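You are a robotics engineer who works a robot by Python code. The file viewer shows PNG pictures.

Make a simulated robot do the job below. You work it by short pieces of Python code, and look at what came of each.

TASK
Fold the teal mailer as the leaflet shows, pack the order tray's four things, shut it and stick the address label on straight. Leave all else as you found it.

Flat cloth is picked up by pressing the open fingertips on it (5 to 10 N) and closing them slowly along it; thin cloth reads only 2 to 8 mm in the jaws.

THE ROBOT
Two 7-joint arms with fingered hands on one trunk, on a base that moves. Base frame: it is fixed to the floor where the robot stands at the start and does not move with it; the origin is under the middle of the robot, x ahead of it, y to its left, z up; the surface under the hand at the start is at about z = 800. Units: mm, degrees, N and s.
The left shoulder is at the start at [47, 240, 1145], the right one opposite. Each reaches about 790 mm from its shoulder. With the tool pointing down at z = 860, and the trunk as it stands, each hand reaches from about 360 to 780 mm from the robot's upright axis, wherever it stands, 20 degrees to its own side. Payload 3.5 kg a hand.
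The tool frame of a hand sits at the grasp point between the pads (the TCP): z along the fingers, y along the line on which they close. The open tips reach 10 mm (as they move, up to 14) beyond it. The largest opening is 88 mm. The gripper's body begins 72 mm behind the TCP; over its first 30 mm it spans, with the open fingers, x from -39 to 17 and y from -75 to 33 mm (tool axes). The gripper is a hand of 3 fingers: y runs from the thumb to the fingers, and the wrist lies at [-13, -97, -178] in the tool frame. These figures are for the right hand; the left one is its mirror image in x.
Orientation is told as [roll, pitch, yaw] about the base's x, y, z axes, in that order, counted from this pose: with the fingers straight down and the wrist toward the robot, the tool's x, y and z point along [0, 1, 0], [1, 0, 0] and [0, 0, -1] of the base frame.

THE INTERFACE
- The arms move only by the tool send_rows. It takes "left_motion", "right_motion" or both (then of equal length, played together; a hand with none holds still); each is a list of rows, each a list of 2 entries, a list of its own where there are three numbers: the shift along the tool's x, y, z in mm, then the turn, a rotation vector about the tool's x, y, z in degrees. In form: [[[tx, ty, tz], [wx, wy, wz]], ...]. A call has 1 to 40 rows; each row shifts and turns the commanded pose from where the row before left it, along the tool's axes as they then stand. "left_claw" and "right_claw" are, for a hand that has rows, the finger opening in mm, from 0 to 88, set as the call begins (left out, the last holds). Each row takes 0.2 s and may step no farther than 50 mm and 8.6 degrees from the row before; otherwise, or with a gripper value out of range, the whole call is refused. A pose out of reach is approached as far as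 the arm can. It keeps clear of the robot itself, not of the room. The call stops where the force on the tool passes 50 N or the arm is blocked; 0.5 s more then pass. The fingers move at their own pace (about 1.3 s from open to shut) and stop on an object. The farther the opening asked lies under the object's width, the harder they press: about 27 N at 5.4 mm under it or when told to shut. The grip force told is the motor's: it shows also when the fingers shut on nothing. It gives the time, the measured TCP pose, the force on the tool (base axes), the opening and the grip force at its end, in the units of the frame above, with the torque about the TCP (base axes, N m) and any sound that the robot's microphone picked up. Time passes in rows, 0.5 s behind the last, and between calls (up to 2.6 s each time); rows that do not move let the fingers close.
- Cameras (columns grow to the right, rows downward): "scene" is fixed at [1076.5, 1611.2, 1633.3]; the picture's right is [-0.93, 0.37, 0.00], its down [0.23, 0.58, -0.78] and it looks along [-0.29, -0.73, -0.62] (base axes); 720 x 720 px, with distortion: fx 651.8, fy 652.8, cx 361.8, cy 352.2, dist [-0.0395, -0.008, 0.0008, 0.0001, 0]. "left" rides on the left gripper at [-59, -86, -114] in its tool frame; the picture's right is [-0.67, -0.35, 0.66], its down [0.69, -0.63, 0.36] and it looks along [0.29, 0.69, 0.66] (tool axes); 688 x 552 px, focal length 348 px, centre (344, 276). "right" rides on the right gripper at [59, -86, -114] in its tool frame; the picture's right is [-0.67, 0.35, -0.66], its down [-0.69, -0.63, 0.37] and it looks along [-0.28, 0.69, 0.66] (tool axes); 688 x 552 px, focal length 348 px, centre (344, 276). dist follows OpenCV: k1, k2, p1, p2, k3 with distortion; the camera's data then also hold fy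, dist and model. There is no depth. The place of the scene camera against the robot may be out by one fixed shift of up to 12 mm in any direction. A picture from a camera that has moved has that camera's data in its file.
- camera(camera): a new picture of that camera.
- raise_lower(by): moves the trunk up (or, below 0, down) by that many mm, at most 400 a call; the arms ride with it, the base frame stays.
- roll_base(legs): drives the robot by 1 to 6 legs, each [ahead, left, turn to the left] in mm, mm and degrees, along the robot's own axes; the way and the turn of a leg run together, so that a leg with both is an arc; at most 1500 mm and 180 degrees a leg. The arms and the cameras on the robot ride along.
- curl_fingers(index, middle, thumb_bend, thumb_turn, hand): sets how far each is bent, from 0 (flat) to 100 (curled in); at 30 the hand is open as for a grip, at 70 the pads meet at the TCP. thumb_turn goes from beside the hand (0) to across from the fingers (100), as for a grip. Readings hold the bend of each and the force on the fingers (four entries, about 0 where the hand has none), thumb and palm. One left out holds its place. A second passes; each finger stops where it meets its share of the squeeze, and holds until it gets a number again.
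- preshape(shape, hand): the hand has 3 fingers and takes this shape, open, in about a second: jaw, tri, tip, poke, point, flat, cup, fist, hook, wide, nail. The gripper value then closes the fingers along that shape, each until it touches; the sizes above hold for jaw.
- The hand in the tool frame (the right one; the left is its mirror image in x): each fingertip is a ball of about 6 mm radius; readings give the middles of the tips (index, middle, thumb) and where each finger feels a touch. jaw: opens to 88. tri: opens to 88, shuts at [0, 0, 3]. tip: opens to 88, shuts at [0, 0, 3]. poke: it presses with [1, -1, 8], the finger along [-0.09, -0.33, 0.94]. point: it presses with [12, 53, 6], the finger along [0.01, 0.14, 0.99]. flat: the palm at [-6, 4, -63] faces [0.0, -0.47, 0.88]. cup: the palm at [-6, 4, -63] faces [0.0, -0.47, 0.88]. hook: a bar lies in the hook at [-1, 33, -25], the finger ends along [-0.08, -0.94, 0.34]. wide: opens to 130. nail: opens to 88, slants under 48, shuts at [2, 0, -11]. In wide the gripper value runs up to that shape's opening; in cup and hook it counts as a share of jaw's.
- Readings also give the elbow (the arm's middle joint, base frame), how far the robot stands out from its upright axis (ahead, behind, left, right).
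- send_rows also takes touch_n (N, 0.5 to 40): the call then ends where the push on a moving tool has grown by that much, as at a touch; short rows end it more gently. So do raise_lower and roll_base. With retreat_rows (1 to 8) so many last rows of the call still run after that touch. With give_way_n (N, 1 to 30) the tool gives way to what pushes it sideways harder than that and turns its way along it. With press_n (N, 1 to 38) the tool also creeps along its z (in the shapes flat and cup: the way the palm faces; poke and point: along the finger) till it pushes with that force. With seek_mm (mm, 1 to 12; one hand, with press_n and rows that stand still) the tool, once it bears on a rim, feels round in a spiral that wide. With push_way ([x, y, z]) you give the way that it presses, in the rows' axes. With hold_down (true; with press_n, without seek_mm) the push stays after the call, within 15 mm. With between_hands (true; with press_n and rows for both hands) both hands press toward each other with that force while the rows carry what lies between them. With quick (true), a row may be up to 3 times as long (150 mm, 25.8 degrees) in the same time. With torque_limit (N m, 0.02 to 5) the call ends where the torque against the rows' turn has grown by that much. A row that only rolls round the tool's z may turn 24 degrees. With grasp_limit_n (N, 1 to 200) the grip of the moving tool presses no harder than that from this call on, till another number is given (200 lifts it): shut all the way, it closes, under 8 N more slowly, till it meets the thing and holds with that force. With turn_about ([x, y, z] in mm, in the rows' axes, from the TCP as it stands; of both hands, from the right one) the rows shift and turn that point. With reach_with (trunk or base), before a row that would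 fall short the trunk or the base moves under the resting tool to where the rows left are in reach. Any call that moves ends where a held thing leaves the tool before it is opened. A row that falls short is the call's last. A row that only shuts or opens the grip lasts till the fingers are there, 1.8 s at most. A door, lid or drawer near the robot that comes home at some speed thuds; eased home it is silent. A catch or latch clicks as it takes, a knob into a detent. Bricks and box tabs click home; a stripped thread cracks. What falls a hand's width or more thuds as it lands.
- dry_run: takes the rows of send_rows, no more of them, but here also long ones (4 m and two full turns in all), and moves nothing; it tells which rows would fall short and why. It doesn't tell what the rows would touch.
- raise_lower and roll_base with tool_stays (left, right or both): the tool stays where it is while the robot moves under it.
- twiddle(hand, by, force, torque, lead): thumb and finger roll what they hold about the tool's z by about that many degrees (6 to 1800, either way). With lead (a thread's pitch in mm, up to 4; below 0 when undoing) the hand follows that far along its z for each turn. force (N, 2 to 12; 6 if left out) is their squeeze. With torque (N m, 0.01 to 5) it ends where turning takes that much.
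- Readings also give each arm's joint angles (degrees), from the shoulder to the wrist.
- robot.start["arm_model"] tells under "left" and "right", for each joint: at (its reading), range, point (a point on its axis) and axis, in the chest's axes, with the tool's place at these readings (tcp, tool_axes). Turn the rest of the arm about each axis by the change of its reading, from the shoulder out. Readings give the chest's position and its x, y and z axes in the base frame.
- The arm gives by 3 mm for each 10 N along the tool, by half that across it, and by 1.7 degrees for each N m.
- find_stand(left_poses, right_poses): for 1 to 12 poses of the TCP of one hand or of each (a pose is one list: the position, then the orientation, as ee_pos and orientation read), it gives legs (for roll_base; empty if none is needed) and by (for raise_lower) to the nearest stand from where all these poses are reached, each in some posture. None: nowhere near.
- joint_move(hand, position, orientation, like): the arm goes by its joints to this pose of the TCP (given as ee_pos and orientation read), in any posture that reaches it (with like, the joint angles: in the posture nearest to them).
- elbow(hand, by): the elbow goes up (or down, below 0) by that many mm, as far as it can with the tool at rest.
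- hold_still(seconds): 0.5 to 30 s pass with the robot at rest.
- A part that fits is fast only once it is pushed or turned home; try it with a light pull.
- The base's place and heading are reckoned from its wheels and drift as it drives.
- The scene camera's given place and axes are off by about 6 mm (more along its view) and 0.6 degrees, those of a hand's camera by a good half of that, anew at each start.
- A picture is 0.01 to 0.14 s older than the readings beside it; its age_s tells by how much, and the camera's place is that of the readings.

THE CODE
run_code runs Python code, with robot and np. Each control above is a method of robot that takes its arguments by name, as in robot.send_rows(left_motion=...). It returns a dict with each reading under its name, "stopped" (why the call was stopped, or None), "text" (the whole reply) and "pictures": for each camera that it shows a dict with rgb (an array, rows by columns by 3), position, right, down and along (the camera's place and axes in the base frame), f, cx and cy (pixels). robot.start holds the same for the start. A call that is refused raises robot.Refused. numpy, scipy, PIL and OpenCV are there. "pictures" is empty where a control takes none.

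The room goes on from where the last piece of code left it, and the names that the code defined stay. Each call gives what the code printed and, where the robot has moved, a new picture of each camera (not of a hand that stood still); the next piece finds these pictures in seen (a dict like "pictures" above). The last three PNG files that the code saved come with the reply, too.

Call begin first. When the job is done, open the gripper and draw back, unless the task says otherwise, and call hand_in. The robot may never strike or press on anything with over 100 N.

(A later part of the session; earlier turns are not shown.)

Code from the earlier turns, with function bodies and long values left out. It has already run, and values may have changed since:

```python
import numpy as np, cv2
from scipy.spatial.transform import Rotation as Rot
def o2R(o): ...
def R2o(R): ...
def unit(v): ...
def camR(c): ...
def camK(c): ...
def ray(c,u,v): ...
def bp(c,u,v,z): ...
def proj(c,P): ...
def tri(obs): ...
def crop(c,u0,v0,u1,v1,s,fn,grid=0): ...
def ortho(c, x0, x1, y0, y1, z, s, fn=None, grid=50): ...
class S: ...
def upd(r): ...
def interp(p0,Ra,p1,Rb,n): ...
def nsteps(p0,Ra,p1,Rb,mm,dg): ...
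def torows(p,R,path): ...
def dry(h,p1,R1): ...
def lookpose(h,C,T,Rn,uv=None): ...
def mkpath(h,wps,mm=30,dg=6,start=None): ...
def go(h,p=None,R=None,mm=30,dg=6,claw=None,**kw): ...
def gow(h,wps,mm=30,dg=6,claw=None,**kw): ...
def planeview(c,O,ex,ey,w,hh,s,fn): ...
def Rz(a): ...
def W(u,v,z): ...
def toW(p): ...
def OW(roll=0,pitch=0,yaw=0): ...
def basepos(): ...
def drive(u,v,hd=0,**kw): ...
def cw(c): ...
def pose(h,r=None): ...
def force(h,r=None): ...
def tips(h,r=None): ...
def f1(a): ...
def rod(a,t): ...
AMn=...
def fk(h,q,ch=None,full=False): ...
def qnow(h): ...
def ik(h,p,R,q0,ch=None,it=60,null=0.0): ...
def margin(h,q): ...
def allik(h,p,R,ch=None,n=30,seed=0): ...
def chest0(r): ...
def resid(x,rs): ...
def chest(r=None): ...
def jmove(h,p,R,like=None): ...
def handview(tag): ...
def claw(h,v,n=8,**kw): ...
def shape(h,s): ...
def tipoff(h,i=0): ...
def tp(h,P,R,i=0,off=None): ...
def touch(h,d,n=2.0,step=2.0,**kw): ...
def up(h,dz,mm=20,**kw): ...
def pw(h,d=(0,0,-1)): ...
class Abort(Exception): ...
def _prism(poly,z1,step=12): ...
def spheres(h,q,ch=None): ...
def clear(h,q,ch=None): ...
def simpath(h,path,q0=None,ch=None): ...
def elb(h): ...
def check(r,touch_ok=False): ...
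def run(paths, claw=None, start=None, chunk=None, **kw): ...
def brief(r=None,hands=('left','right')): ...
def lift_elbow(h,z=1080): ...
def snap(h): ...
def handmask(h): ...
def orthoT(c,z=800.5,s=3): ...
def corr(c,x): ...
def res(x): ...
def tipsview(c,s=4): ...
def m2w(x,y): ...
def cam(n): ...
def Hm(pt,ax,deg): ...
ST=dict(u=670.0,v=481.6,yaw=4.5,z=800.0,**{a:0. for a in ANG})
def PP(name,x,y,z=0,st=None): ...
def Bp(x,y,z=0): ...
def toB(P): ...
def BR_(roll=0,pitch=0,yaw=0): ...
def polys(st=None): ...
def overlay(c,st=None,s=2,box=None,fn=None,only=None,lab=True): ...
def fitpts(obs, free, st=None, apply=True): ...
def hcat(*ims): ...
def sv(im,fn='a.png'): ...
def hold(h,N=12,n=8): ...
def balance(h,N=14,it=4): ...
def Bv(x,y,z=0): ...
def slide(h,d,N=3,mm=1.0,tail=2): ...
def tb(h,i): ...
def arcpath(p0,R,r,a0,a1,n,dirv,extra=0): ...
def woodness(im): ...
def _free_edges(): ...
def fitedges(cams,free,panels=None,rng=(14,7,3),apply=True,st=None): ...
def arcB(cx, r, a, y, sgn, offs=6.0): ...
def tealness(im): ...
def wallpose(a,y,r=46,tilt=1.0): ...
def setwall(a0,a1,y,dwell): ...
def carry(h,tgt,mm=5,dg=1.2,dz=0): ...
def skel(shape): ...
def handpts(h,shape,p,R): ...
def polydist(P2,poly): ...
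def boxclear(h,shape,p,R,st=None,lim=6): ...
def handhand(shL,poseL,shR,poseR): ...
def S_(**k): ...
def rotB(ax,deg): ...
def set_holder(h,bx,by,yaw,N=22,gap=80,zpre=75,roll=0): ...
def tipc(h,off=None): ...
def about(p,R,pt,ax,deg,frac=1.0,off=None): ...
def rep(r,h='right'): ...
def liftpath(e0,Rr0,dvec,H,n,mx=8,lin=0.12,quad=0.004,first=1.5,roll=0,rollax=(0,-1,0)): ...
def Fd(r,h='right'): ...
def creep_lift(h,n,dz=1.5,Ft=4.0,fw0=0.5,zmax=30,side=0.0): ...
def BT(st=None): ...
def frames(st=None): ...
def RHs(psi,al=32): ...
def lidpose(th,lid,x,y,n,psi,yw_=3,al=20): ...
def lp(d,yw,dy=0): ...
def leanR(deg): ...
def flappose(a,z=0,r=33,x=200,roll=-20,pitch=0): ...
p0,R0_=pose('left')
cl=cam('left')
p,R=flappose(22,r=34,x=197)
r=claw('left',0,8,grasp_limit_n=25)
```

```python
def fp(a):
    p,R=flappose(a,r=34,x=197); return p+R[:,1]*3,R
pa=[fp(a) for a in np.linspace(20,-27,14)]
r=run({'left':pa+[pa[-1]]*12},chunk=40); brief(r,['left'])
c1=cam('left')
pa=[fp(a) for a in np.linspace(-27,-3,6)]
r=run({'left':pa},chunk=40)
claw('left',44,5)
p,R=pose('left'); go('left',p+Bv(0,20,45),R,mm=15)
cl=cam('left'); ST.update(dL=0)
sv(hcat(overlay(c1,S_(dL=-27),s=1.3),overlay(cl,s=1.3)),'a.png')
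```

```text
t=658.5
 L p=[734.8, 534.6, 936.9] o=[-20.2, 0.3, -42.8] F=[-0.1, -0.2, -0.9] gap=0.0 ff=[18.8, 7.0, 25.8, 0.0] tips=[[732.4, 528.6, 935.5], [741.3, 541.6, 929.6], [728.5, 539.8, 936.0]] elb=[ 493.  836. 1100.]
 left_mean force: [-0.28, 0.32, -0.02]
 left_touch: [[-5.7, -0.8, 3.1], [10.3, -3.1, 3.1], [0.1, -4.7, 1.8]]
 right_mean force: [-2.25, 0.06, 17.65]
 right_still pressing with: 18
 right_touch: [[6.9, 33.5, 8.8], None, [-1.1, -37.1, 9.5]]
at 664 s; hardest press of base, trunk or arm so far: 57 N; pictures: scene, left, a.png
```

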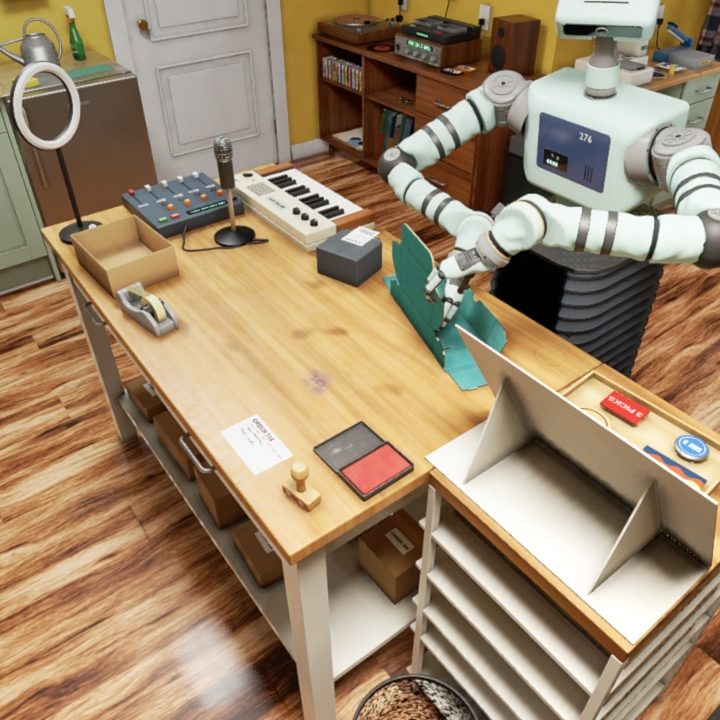

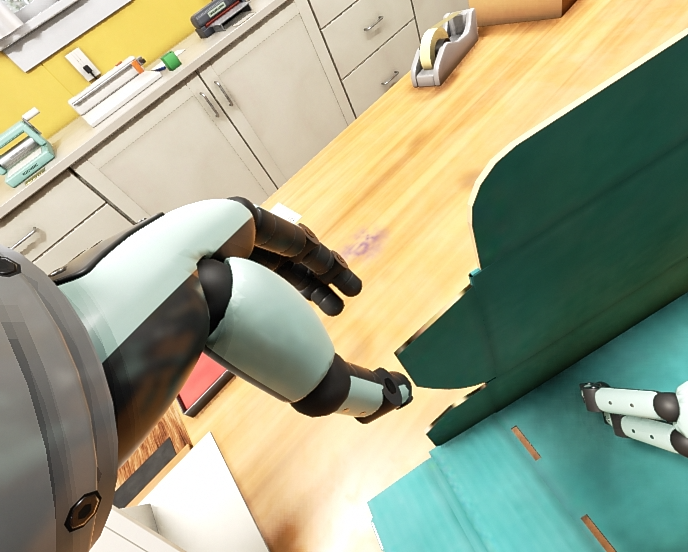

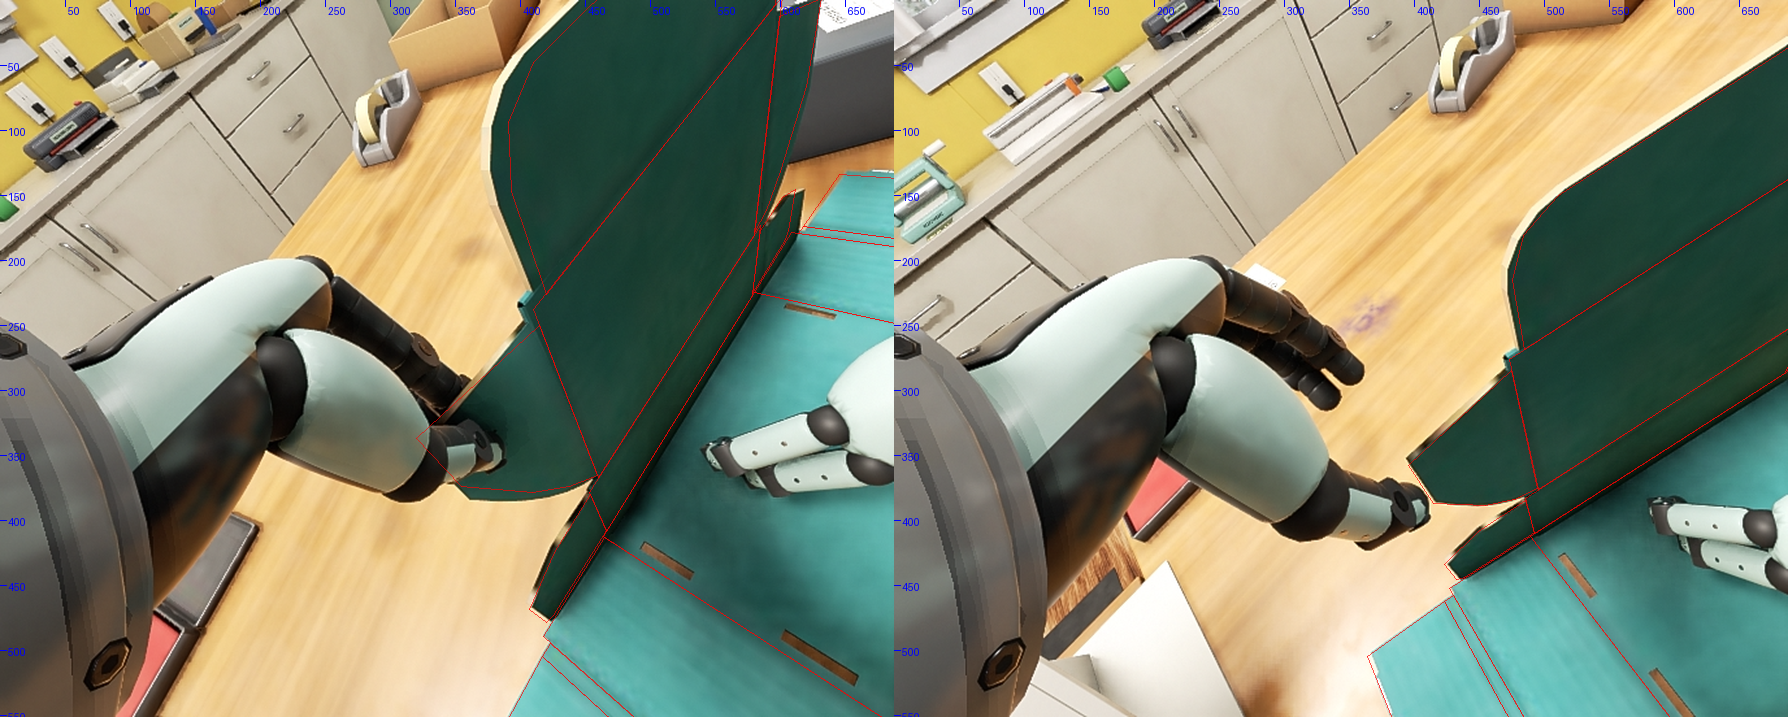

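```python
p,R=pose('right'); up('right',12,mm=4)
gow('right',[(p+Bv(-10,-15,80),R),(np.array([600,300,1000.]),o2R([0,0,45]))],mm=25)
p,R=pose('left')
pw_,Rw=wallpose(67,38,r=46,tilt=0.6)
wps=[(p+Bv(-40,0,0),R),(pw_+[0,0,55],Rw)]
print(simpath('left',mkpath('left',wps)))
gow('left',wps,mm=25,claw=40); brief()
cl,cr=cam('left'),cam('right')
fitedges([cl,cr],['u','v','yaw','F'],panels=['base','oL','iL','oR','iR','F','eFL','eFR'],rng=(7,3))
sv(hcat(overlay(cl,s=1.3),overlay(cr,s=1.3)),'a.png')
```

```text
{'clear': (154, 'palm', 'table'), 'err': 0.1, 'margin': 3, 'elbow_z': 1063, 'q': array([  68.,   49.,  -79.,  141.,   49., -108.,  125.])}
t=673.0
 L p=[559.2, 506.8, 897.0] o=[0.2, -13.9, -16.3] F=[-0.6, -0.0, -0.4] gap=39.6 ff=[0.0, 0.1, 0.0, 0.0] tips=[[582.2, 495.2, 900.1], [585.6, 507.9, 899.7], [535.0, 513.9, 888.4]] elb=[ 479.  838. 1059.]
 R p=[599.0, 298.7, 998.8] o=[0.1, -0.4, 45.1] F=[-0.4, -0.1, -0.3] gap=61.4 ff=[0.0, 0.0, 0.0, 0.1] tips=[[620.6, 328.3, 995.2], [631.1, 317.9, 995.9], [573.0, 272.6, 995.8]] elb=[ 411.  -37. 1159.]
{'u': 624.2, 'v': 452.3, 'yaw': -16.3, 'F': 66.4} n 221 med 0.68
at 673 s; hardest press of base, trunk or arm so far: 57 N; pictures: scene, right, left, a.png
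```

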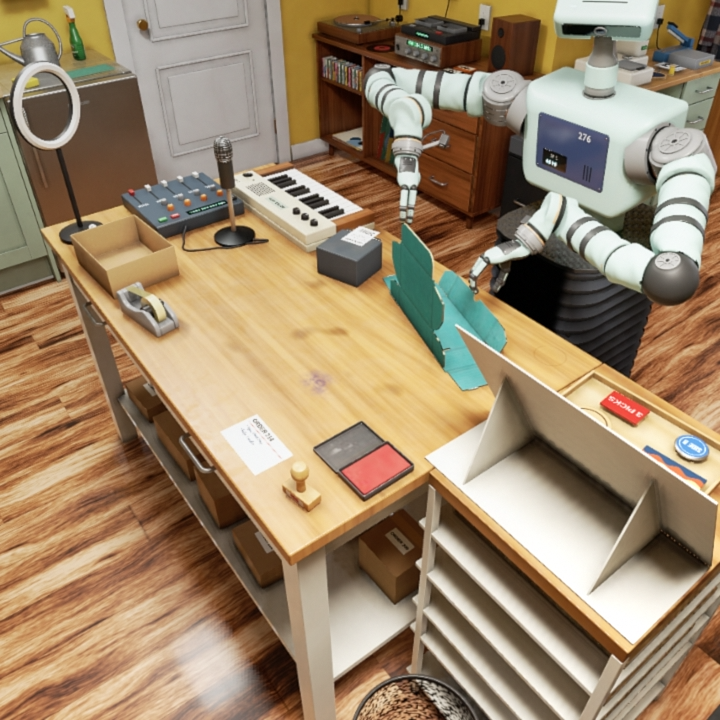

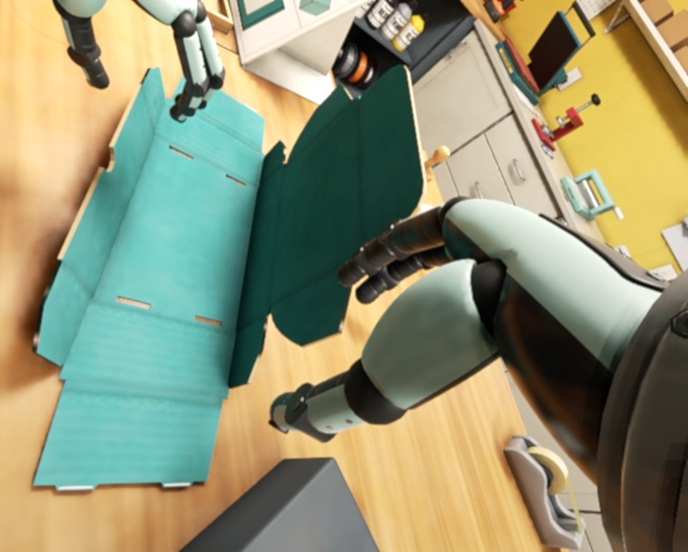

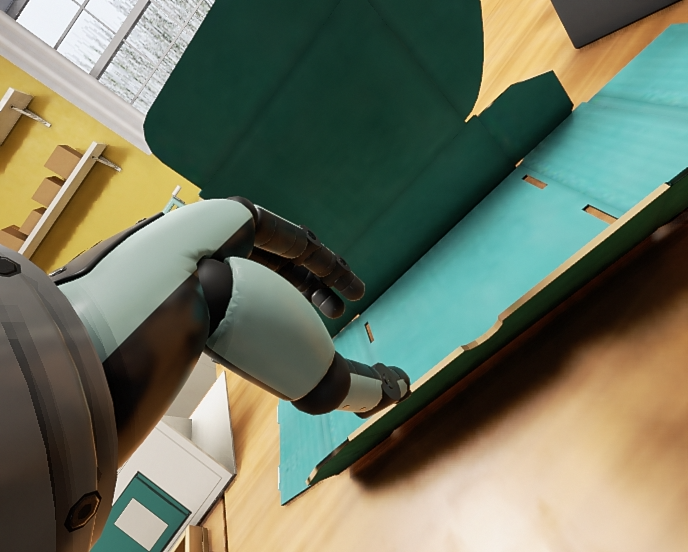

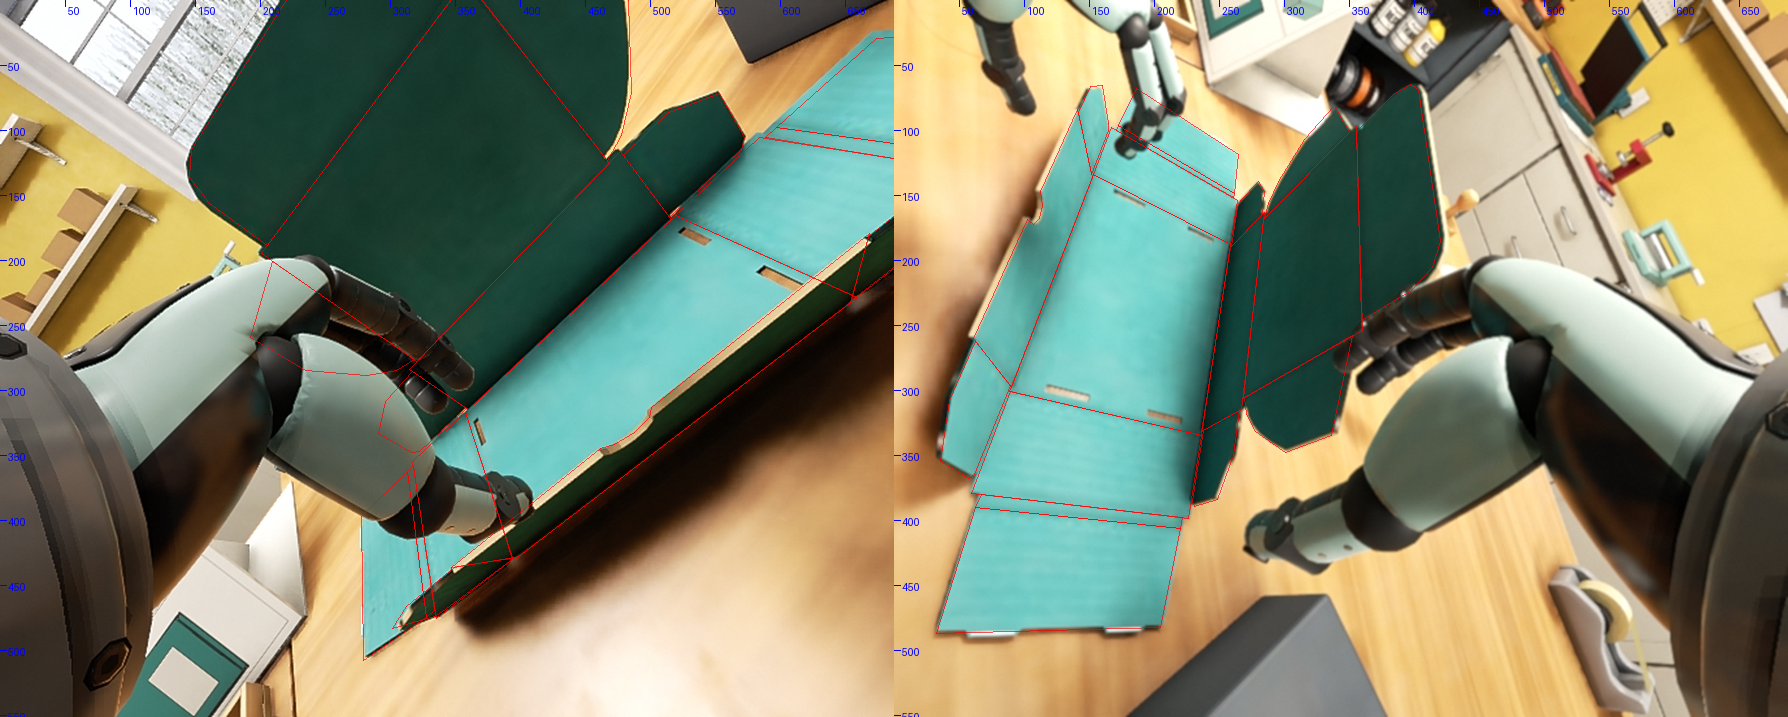

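```python
def chs(du=0,dv=0,dz=0):
    cp,cR=chest(); return cp+[du,dv,dz],cR
def wallpose2(a,y,r=46,tilt=.5,roll=0,st=None):
    aa=np.radians(a); M=BT(st); Q=M[:3,:3]
    return (M@np.array([-60.5-r*np.cos(aa),y,r*np.sin(aa),1]))[:3], Q@Rot.from_rotvec(np.radians([0,(a-90)*-tilt*-1,0])).as_matrix()@o2R([roll,0,0])
print(f1(R2o(wallpose2(67,38)[1])),f1(R2o(wallpose(67,38,tilt=.5)[1])))
T_=S_(u=645,v=485,yaw=0)
for du in (0,-70):
  for roll in (0,-20,-35):
    wps=[wallpose2(67,38,roll=roll),wallpose2(67,38,roll=roll,st=T_),wallpose2(116,38,roll=roll,st=T_)]
    print(du,roll,simpath('left',mkpath('left',wps),ch=chs(du)))
  Rr=Rz(0)@o2R([0,-1.3,80]); print('R',simpath('right',mkpath('right',[(np.array([665,460,812.]),Rr)]),ch=chs(du)))
```

```text
[0.0, -11.5, -16.3] [0.0, -11.5, -16.3]
0 0 {'clear': (101, 'palm', 'table'), 'err': 0.0, 'margin': 6, 'elbow_z': 1000, 'q': array([  65.,   43.,  -67.,  115.,   78., -106.,  117.])}
0 -20 {'clear': (95, 'flange', 'table'), 'err': 0.0, 'margin': 4, 'elbow_z': 1016, 'q': array([ 65.,  55., -73., 120.,  65., -73., 116.])}
0 -35 {'clear': (78, 'flange', 'table'), 'err': 0.0, 'margin': 4, 'elbow_z': 1010, 'q': array([ 62.,  61., -76., 120.,  54., -50., 118.])}
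R {'clear': (73, 'fore', 'printer'), 'err': 0.0, 'margin': 17, 'elbow_z': 1017, 'q': array([ 64.,  32., -63.,  83.,  96., -60., -10.])}
-70 0 {'clear': (101, 'palm', 'table'), 'err': 0.0, 'margin': 18, 'elbow_z': 1034, 'q': array([ 72.,  41., -71., 100.,  78., -93., 104.])}
-70 -20 {'clear': (95, 'flange', 'table'), 'err': 0.0, 'margin': 17, 'elbow_z': 1029, 'q': array([ 70.,  51., -74., 104.,  72., -65., 102.])}
-70 -35 {'clear': (78, 'flange', 'table'), 'err': 0.0, 'margin': 16, 'elbow_z': 1007, 'q': array([ 67.,  56., -76., 105.,  66., -44., 102.])}
R {'clear': (75, 'palm', 'table'), 'err': 0.1, 'margin': 34, 'elbow_z': 1024, 'q': array([ 69.,  22., -57.,  59., 105., -65., -27.])}
at 673 s; hardest press of base, trunk or arm so far: 57 N; pictures: none, as the robot has not moved
```

```python
drive(115,480)
pw_,Rw=wallpose2(67,38,roll=-12)
go('left',pw_+[0,0,45],Rw,mm=20)
cl,cr=cam('left'),cam('right')
fitedges([cl,cr],['u','v','yaw','F'],panels=['base','oL','iL','oR','iR','F','eFL','eFR'],rng=(10,6,3))
pw_,Rw=wallpose2(ST['F'],38,r=44,roll=-12,tilt=.7)
go('left',pw_+Rw[:,1]*2,Rw,mm=10,touch_n=3)
r=claw('left',0,8,grasp_limit_n=22); brief(r,['left'])
```

```text
base [ 1.16560414e+02  4.79800719e+02 -3.00000000e-01] None
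{'u': 625.7, 'v': 453.0, 'yaw': -16.1, 'F': 66.4} n 205 med 0.66
t=681.3
 L p=[562.0, 508.8, 842.5] o=[-12.2, -16.2, -16.0] F=[-0.2, -0.3, 1.7] gap=0.0 ff=[12.0, 10.2, 20.7, 0.0] tips=[[564.6, 504.0, 842.0], [568.4, 511.8, 839.4], [556.4, 509.4, 837.3]] elb=[ 413.  879. 1029.]
 left_mean force: [0.17, -0.13, 0.42]
 left_touch: [[-3.9, -0.1, 3.0], [6.1, 0.6, 3.7], [-1.0, -3.3, 2.4]]
 right_mean force: [0.12, -0.05, -0.19]
at 681 s; hardest press of base, trunk or arm so far: 57 N; pictures: scene, right, left
```

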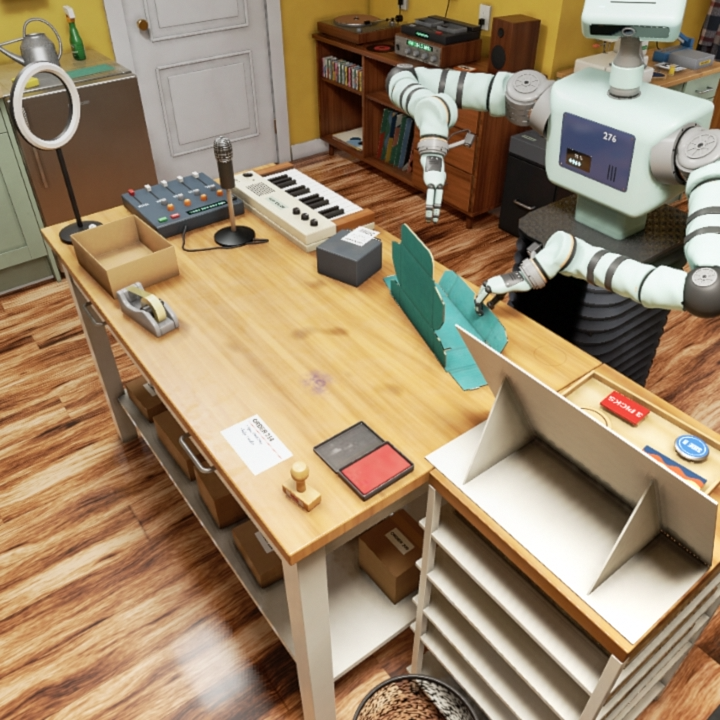

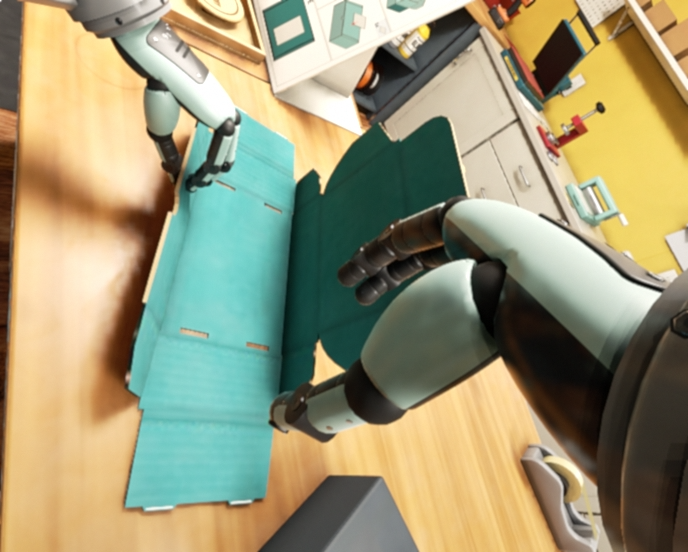

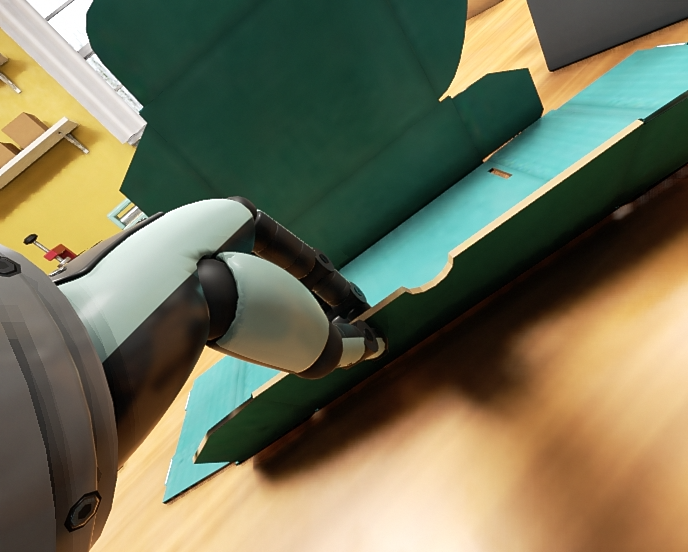

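```python
carry('left',(640,490,1.0),dz=4)
r=up('left',-4,mm=1.5); brief(r,['left'])
cl,cr=cam('left'),cam('right')
fitedges([cl,cr],['u','v','yaw','F'],panels=['base','oL','iL','oR','iR','F','eFL','eFR'],rng=(16,8,4))
sv(hcat(overlay(cl,s=1.3),overlay(cr,s=1.3)),'a.png')
```

```text
t=685.1
 L p=[564.4, 524.8, 843.4] o=[-12.3, -16.4, 1.2] F=[-0.6, 0.2, 3.4] gap=0.0 ff=[13.5, 8.2, 20.9, 0.0] tips=[[570.1, 521.2, 842.2], [569.2, 534.4, 839.5], [560.7, 524.2, 839.5]] elb=[398. 861. 990.]
 left_touch: [[-4.5, 2.2, 2.9], [10.5, 1.5, 4.1], [0.1, -1.6, 1.7]]
{'u': 641.9, 'v': 498.8, 'yaw': 9.4, 'F': 66.3} n 186 med 0.6
at 685 s; hardest press of base, trunk or arm so far: 57 N; pictures: scene, left, a.png
```

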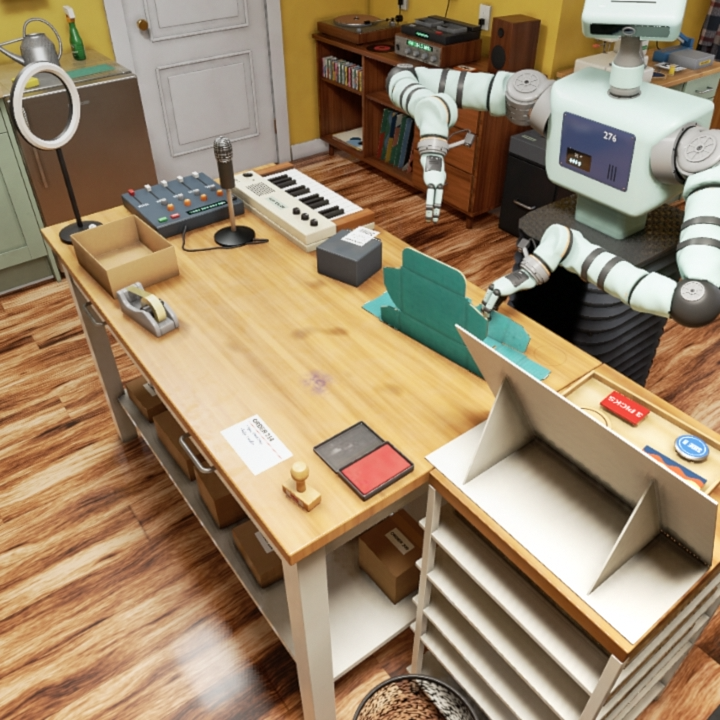

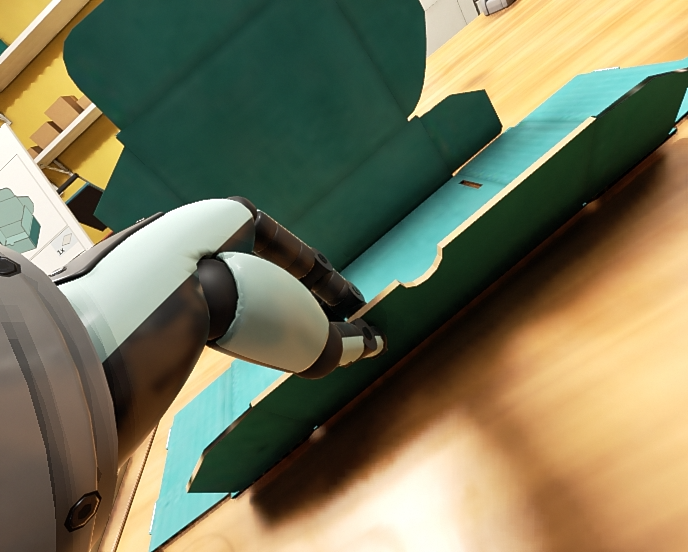

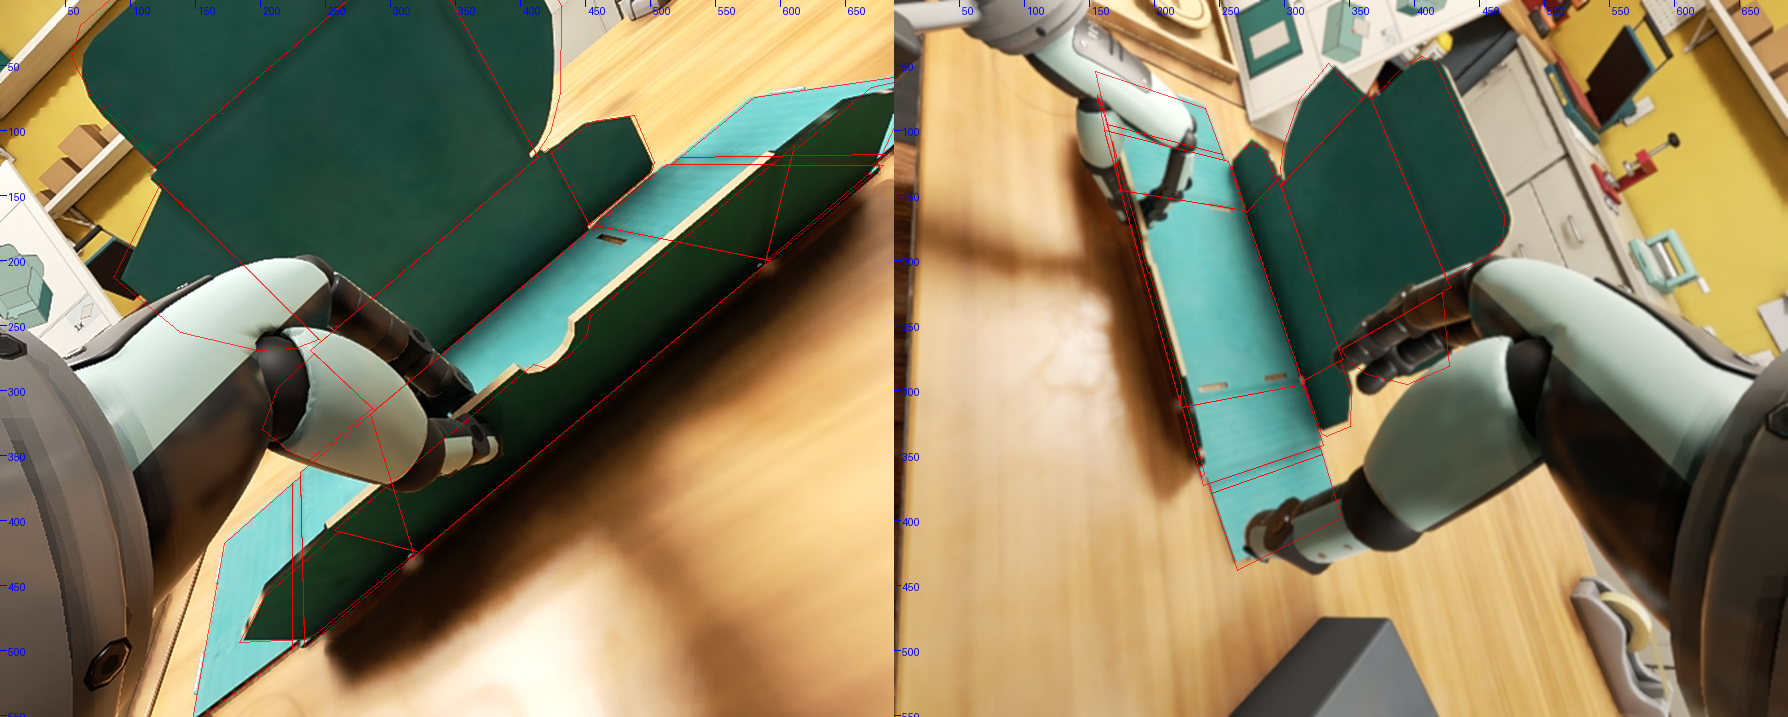

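```python
pL,RL=pose('left'); print(toB(pL))
def fw(d): return about(pL,RL,(-60.5,0,0),(0,1,0),d,0.55)
for bx,by,yw,gap in ((18,-25,60,70),(15,-15,60,70),(15,-20,70,70)):
    ph=(Bp(bx,by,12),BR_(0,-1.3,yw))
    print(bx,by,yw,[handhand('jaw0',fw(d),'jaw%d'%gap,ph) for d in (0,50)],boxclear('right','jaw%d'%gap,*ph,S_(F=116),lim=12),simpath('right',mkpath('right',[(ph[0]+[0,0,80],ph[1]),ph])))
print(boxclear('left','jaw0',*fw(50),S_(F=116),lim=5))
```

```text
[-72.25468486  38.28108206  43.4       ]
18 -25 60 ['midP/palm:79', 'idxP/idxP:40'] thD-base:3i midD-base:3i idxD-base:4i midP-B:6i midM-B:6i midD-B:7i midP-lid:8i midM-lid:9i thD-table:5 {'clear': (75, 'palm', 'table'), 'err': 0.0, 'margin': 18, 'elbow_z': 1019, 'q': array([ 65.,  30., -61.,  76.,  92., -58.,  -5.])}
15 -15 60 ['midP/palm:70', 'idxP/idxP:30'] thD-base:3i midD-base:3i idxD-base:4i midP-B:9i midM-B:9i midD-B:10i midP-lid:11i midM-lid:11i thD-table:5 {'clear': (75, 'palm', 'table'), 'err': 0.0, 'margin': 18, 'elbow_z': 1019, 'q': array([ 65.,  29., -61.,  77.,  90., -58.,  -3.])}
15 -20 70 ['midP/idxP:70', 'idxP/idxP:32'] thD-base:3i midD-base:3i idxD-base:4i thD-table:5 {'clear': (75, 'palm', 'table'), 'err': 0.0, 'margin': 18, 'elbow_z': 1019, 'q': array([ 66.,  28., -59.,  71., 101., -63., -19.])}
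thD-F:-6i idxM-F:-1i idxD-F:-0i thM-F:2o
at 685 s; hardest press of base, trunk or arm so far: 57 N; pictures: none, as the robot has not moved
```

```python
lift_elbow('left',1040)
set_holder('right',10,-12,68,N=20,gap=72,zpre=90)
pL,RL=pose('left'); cl=cam('left')
q=toB(pL+RL@np.array([0,1,3.])); a0=np.degrees(np.arctan2(q[2],-60.5-q[0])); print('pinch angle',a0,q)
D=114-a0
pa=[about(pL,RL,(-60.5,0,0),(0,1,0),d,0.6) for d in np.linspace(0,D,14)[1:]]
r=run({'left':pa+[pa[-1]]*3},chunk=40); brief(r)
cl,cr=cam('left'),cam('right'); ST.update(F=114)
sv(hcat(overlay(cl,s=1.3),overlay(cr,s=1.3)),'a.png')
```

```text
thD-base:2i midD-base:2i idxD-base:3i thD-table:4
0.30528634361233487 [0.0, 8.3, 0.1, 0.1, 11.5, 0.1]
t=697.2
 R p=[655.4, 488.8, 811.8] o=[-0.3, -0.9, 77.4] F=[-1.4, -2.0, 19.5] gap=73.2 ff=[0.0, 8.3, 11.5, 0.1] tips=[[659.2, 529.9, 810.1], [673.4, 528.7, 809.0], [646.3, 446.4, 807.5]] elb=[ 453.  180. 1019.]
 left_mean force: [1.47, 1.37, -0.64]
 left_touch: [[-1.8, 0.9, 3.2], [8.1, 2.0, 4.1], [0.0, -1.2, 2.1]]
 right_mean force: [-1.08, -2.29, 19.83]
 right_still pressing with: 20
 right_touch: [None, [-6.8, 42.6, 10.8], [3.3, -47.6, 7.9]]
pinch angle 73.21609728649715 [-72.58570248  38.7669654   40.07046104]
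t=700.4
 L p=[591.5, 528.0, 843.8] o=[-16.1, 7.8, 1.3] F=[-2.6, -6.2, 4.8] gap=0.0 ff=[12.5, 8.6, 23.0, 0.0] tips=[[595.2, 525.7, 842.4], [594.0, 534.7, 838.1], [585.3, 526.0, 842.9]] elb=[ 449.  861. 1087.]
 R p=[655.9, 489.7, 810.8] o=[-0.3, -0.9, 77.5] F=[-0.7, 1.3, 18.4] gap=71.6 ff=[0.1, 4.5, 14.3, 0.0] tips=[[659.7, 530.8, 809.1], [673.9, 529.6, 808.0], [646.9, 447.2, 806.5]] elb=[ 452.  178. 1016.]
 left_mean force: [-0.89, -6.88, 4.88]
 left_touch: [[-1.9, 0.9, 2.0], [7.1, 0.5, 2.0], [-1.3, -2.5, 3.0]]
 right_mean force: [-0.23, 0.57, 19.32]
 right_still pressing with: 20
 right_touch: [None, [-7.0, 44.0, 10.2], [2.7, -47.4, 7.1]]
at 700 s; hardest press of base, trunk or arm so far: 57 N; pictures: scene, right, left, a.png
```

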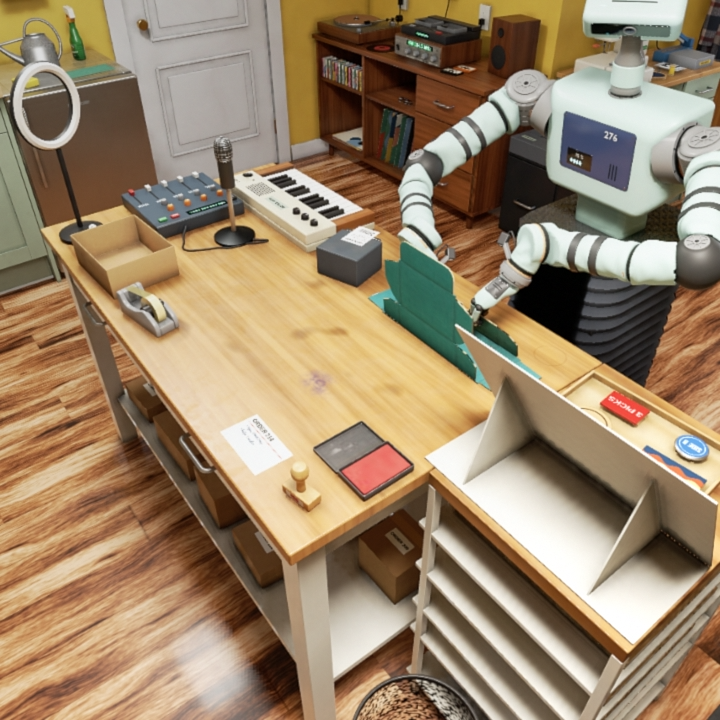

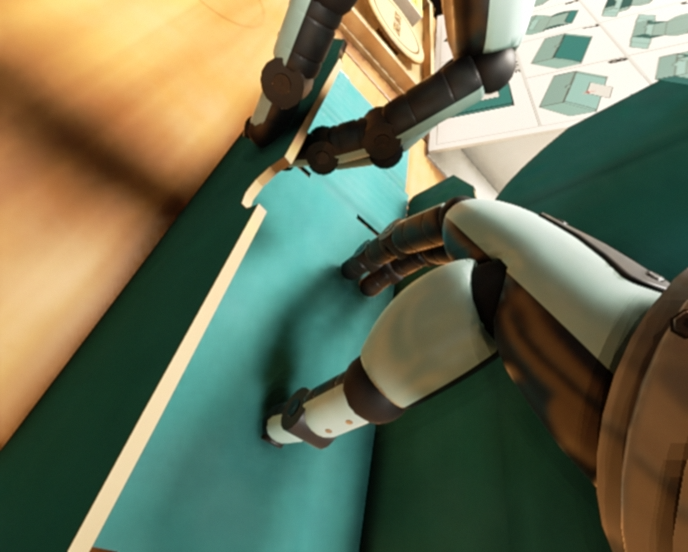

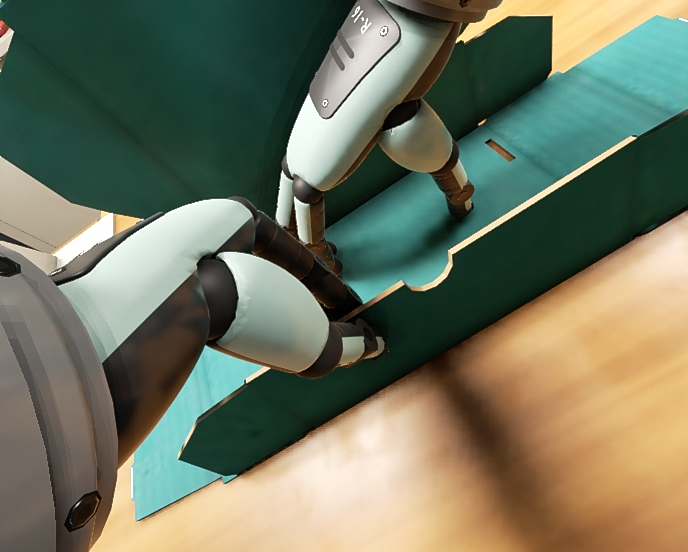

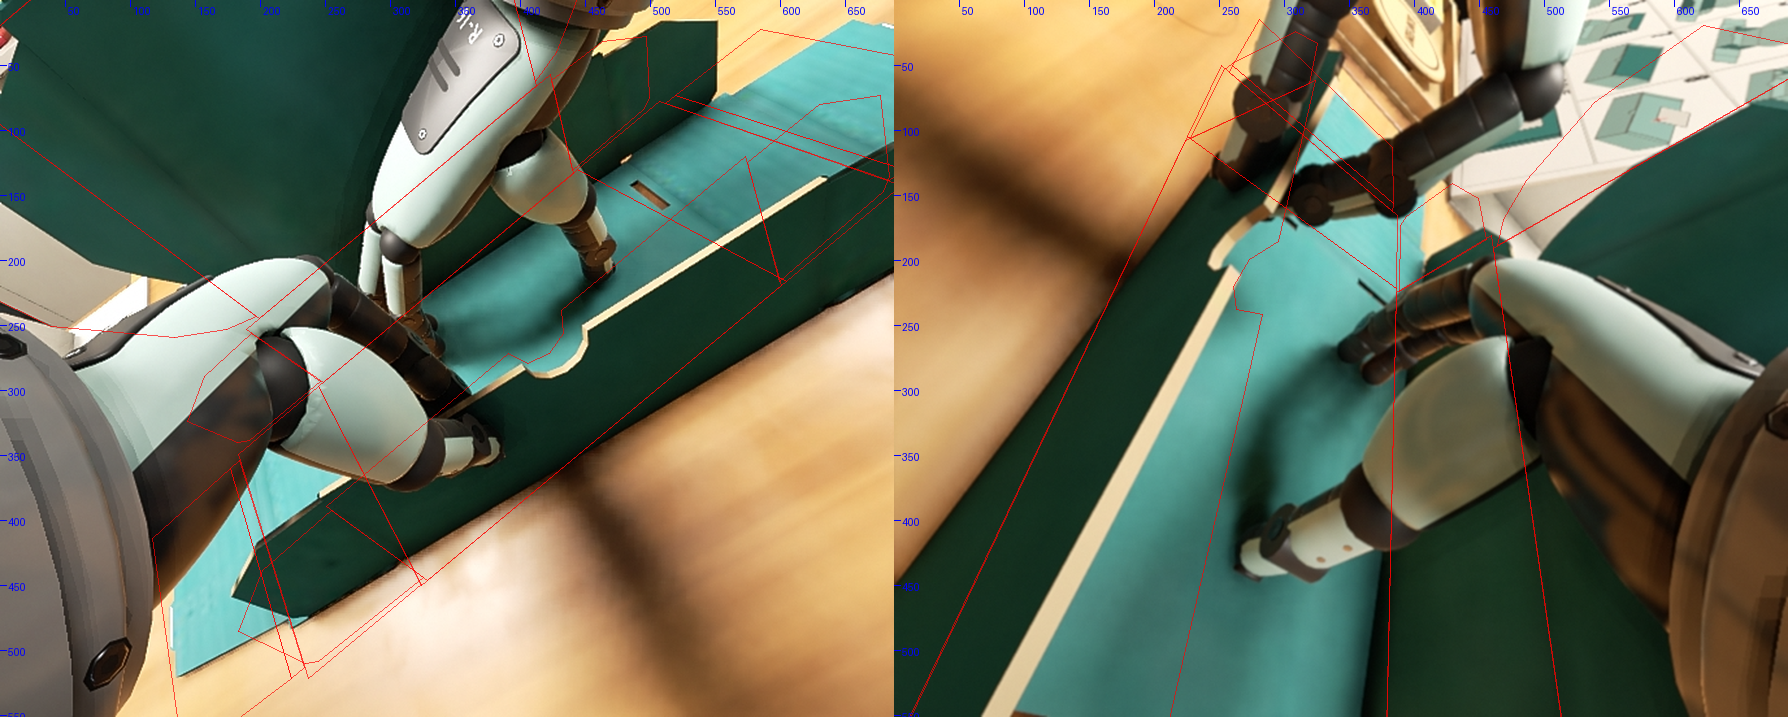

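```python
ST.update(yaw=0,F=105)
fitpts([(cl,'iL',-53.3,216.7,136,519),(cl,'iR',53.3,-216.7,655,16),(cl,'eBR',63,-142,552,75),(cl,'eBR',99.5,-146.3,552,16),(cl,'base',43.7,-87.5,488,141),(cl,'base',19.1,-87.5,512,159),(cl,'F',-118.4,-91.2,634,137),(cl,'eFL',-101.5,147.3,179,458),(cl,'F',-118.4,-11.4,451,252),(cr,'F',-118.4,-11.4,260,208),(cr,'base',43.7,87.5,378,233),(cr,'base',19.1,87.5,358,217)],['u','v','yaw','F'])
sv(hcat(overlay(cl,s=1.3),overlay(cr,s=1.3)),'a.png')
```

```text
{'u': 640.2, 'v': 491.1, 'yaw': 0.2, 'F': 105.3} res [ -1.9   0.1   0.2   3.3  -9.3   5.6   0.5   3.3  -1.1   1.4  -0.4   2.6
  -2.3   1.1  -4.9  -5.2  -1.   -0.8 -11.1   5.5   0.8   8.7  -6.2   1.5]
at 700 s; hardest press of base, trunk or arm so far: 57 N; pictures: a.png
```

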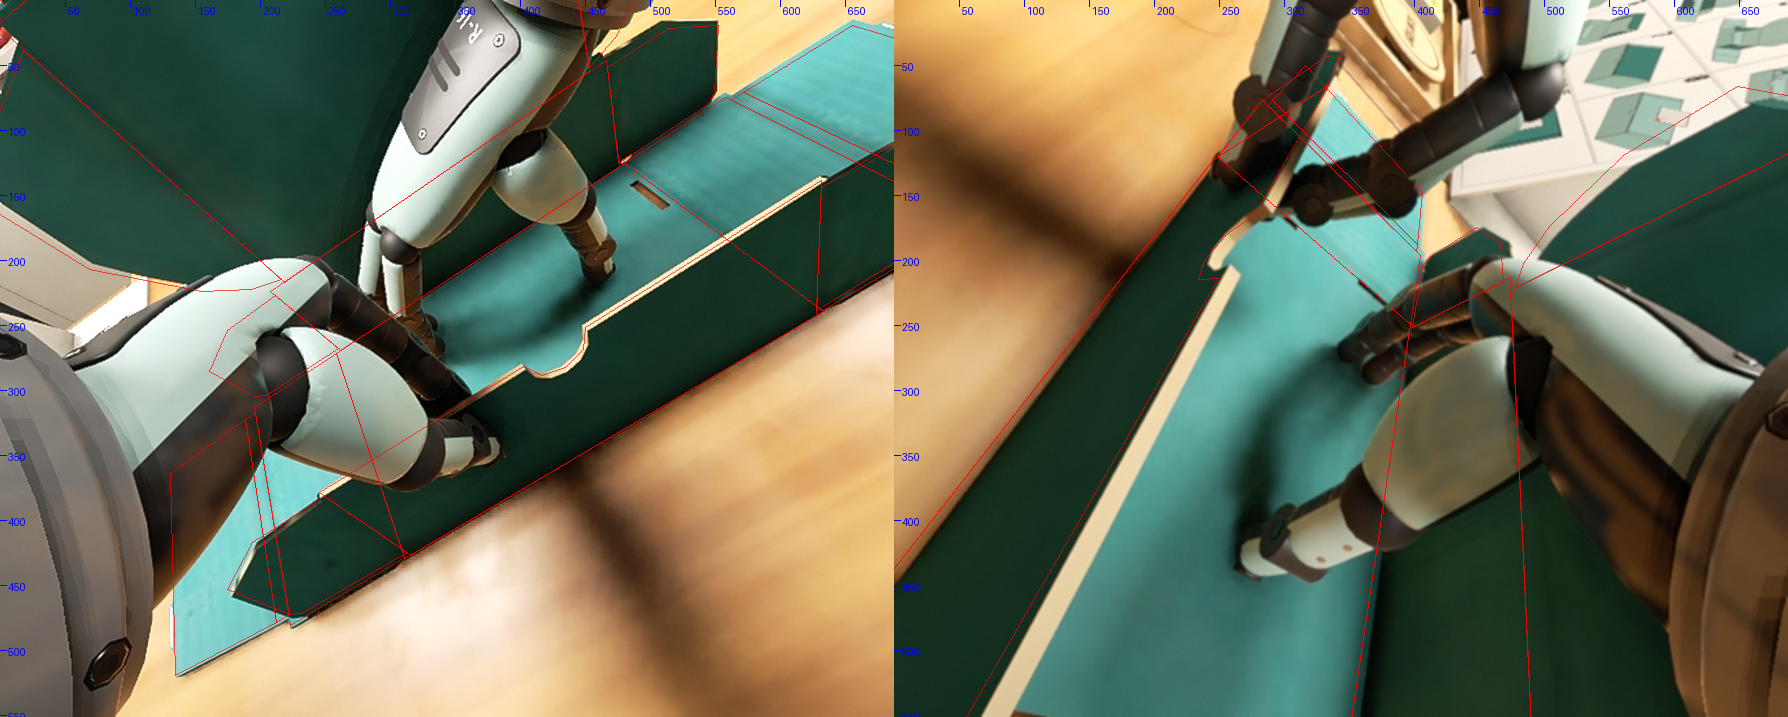

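```python
pL,RL=pose('left'); pL=pL+Bv(0,-3,1)
pa=[about(pL,RL,(-60.5,0,0),(0,1,0),d,0.6) for d in np.linspace(0,9,4)[1:]]
r=run({'left':pa+[pa[-1]]*22},chunk=40); brief(r,['left'])
c1=cam('left'); fitedges([c1],['F'],panels=['F','eFL','eFR'],st=S_(F=113),rng=(8,4),apply=False)
pa=[about(pL,RL,(-60.5,0,0),(0,1,0),d,0.6) for d in np.linspace(9,-14,7)[1:]]
r=run({'left':pa},chunk=40); claw('left',40,5)
up('left',50,mm=15)
cl,cr=cam('left'),cam('right'); ST.update(F=89)
fitedges([cl],['u','v','yaw','F'],panels=['base','oL','iL','oR','iR','F','eFL','eFR'],rng=(8,4))
sv(hcat(overlay(cl,s=1.3),overlay(cr,s=1.3)),'a.png')
```

```text
t=705.9
 L p=[598.0, 528.8, 842.7] o=[-15.6, 13.3, 1.4] F=[-2.3, 1.1, 3.1] gap=0.0 ff=[11.8, 9.1, 23.6, 0.0] tips=[[602.1, 521.5, 840.3], [600.9, 535.1, 837.5], [593.2, 526.8, 842.4]] elb=[ 452.  849. 1094.]
 left_mean force: [-2.21, -0.7, 2.9]
 left_touch: [[-6.6, 0.8, 1.3], [7.5, 1.4, 3.9], [-0.4, -1.5, 2.7]]
 right_mean force: [0.2, -0.27, 19.62]
 right_still pressing with: 20
 right_touch: [None, [-6.7, 43.1, 9.4], [1.9, -48.0, 8.0]]
{'F': 111.2} n 26 med 0.61
{'u': 637.6, 'v': 490.2, 'yaw': 0.7, 'F': 86.2} n 71 med 0.31
at 712 s; hardest press of base, trunk or arm so far: 57 N; pictures: scene, left, a.png
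```

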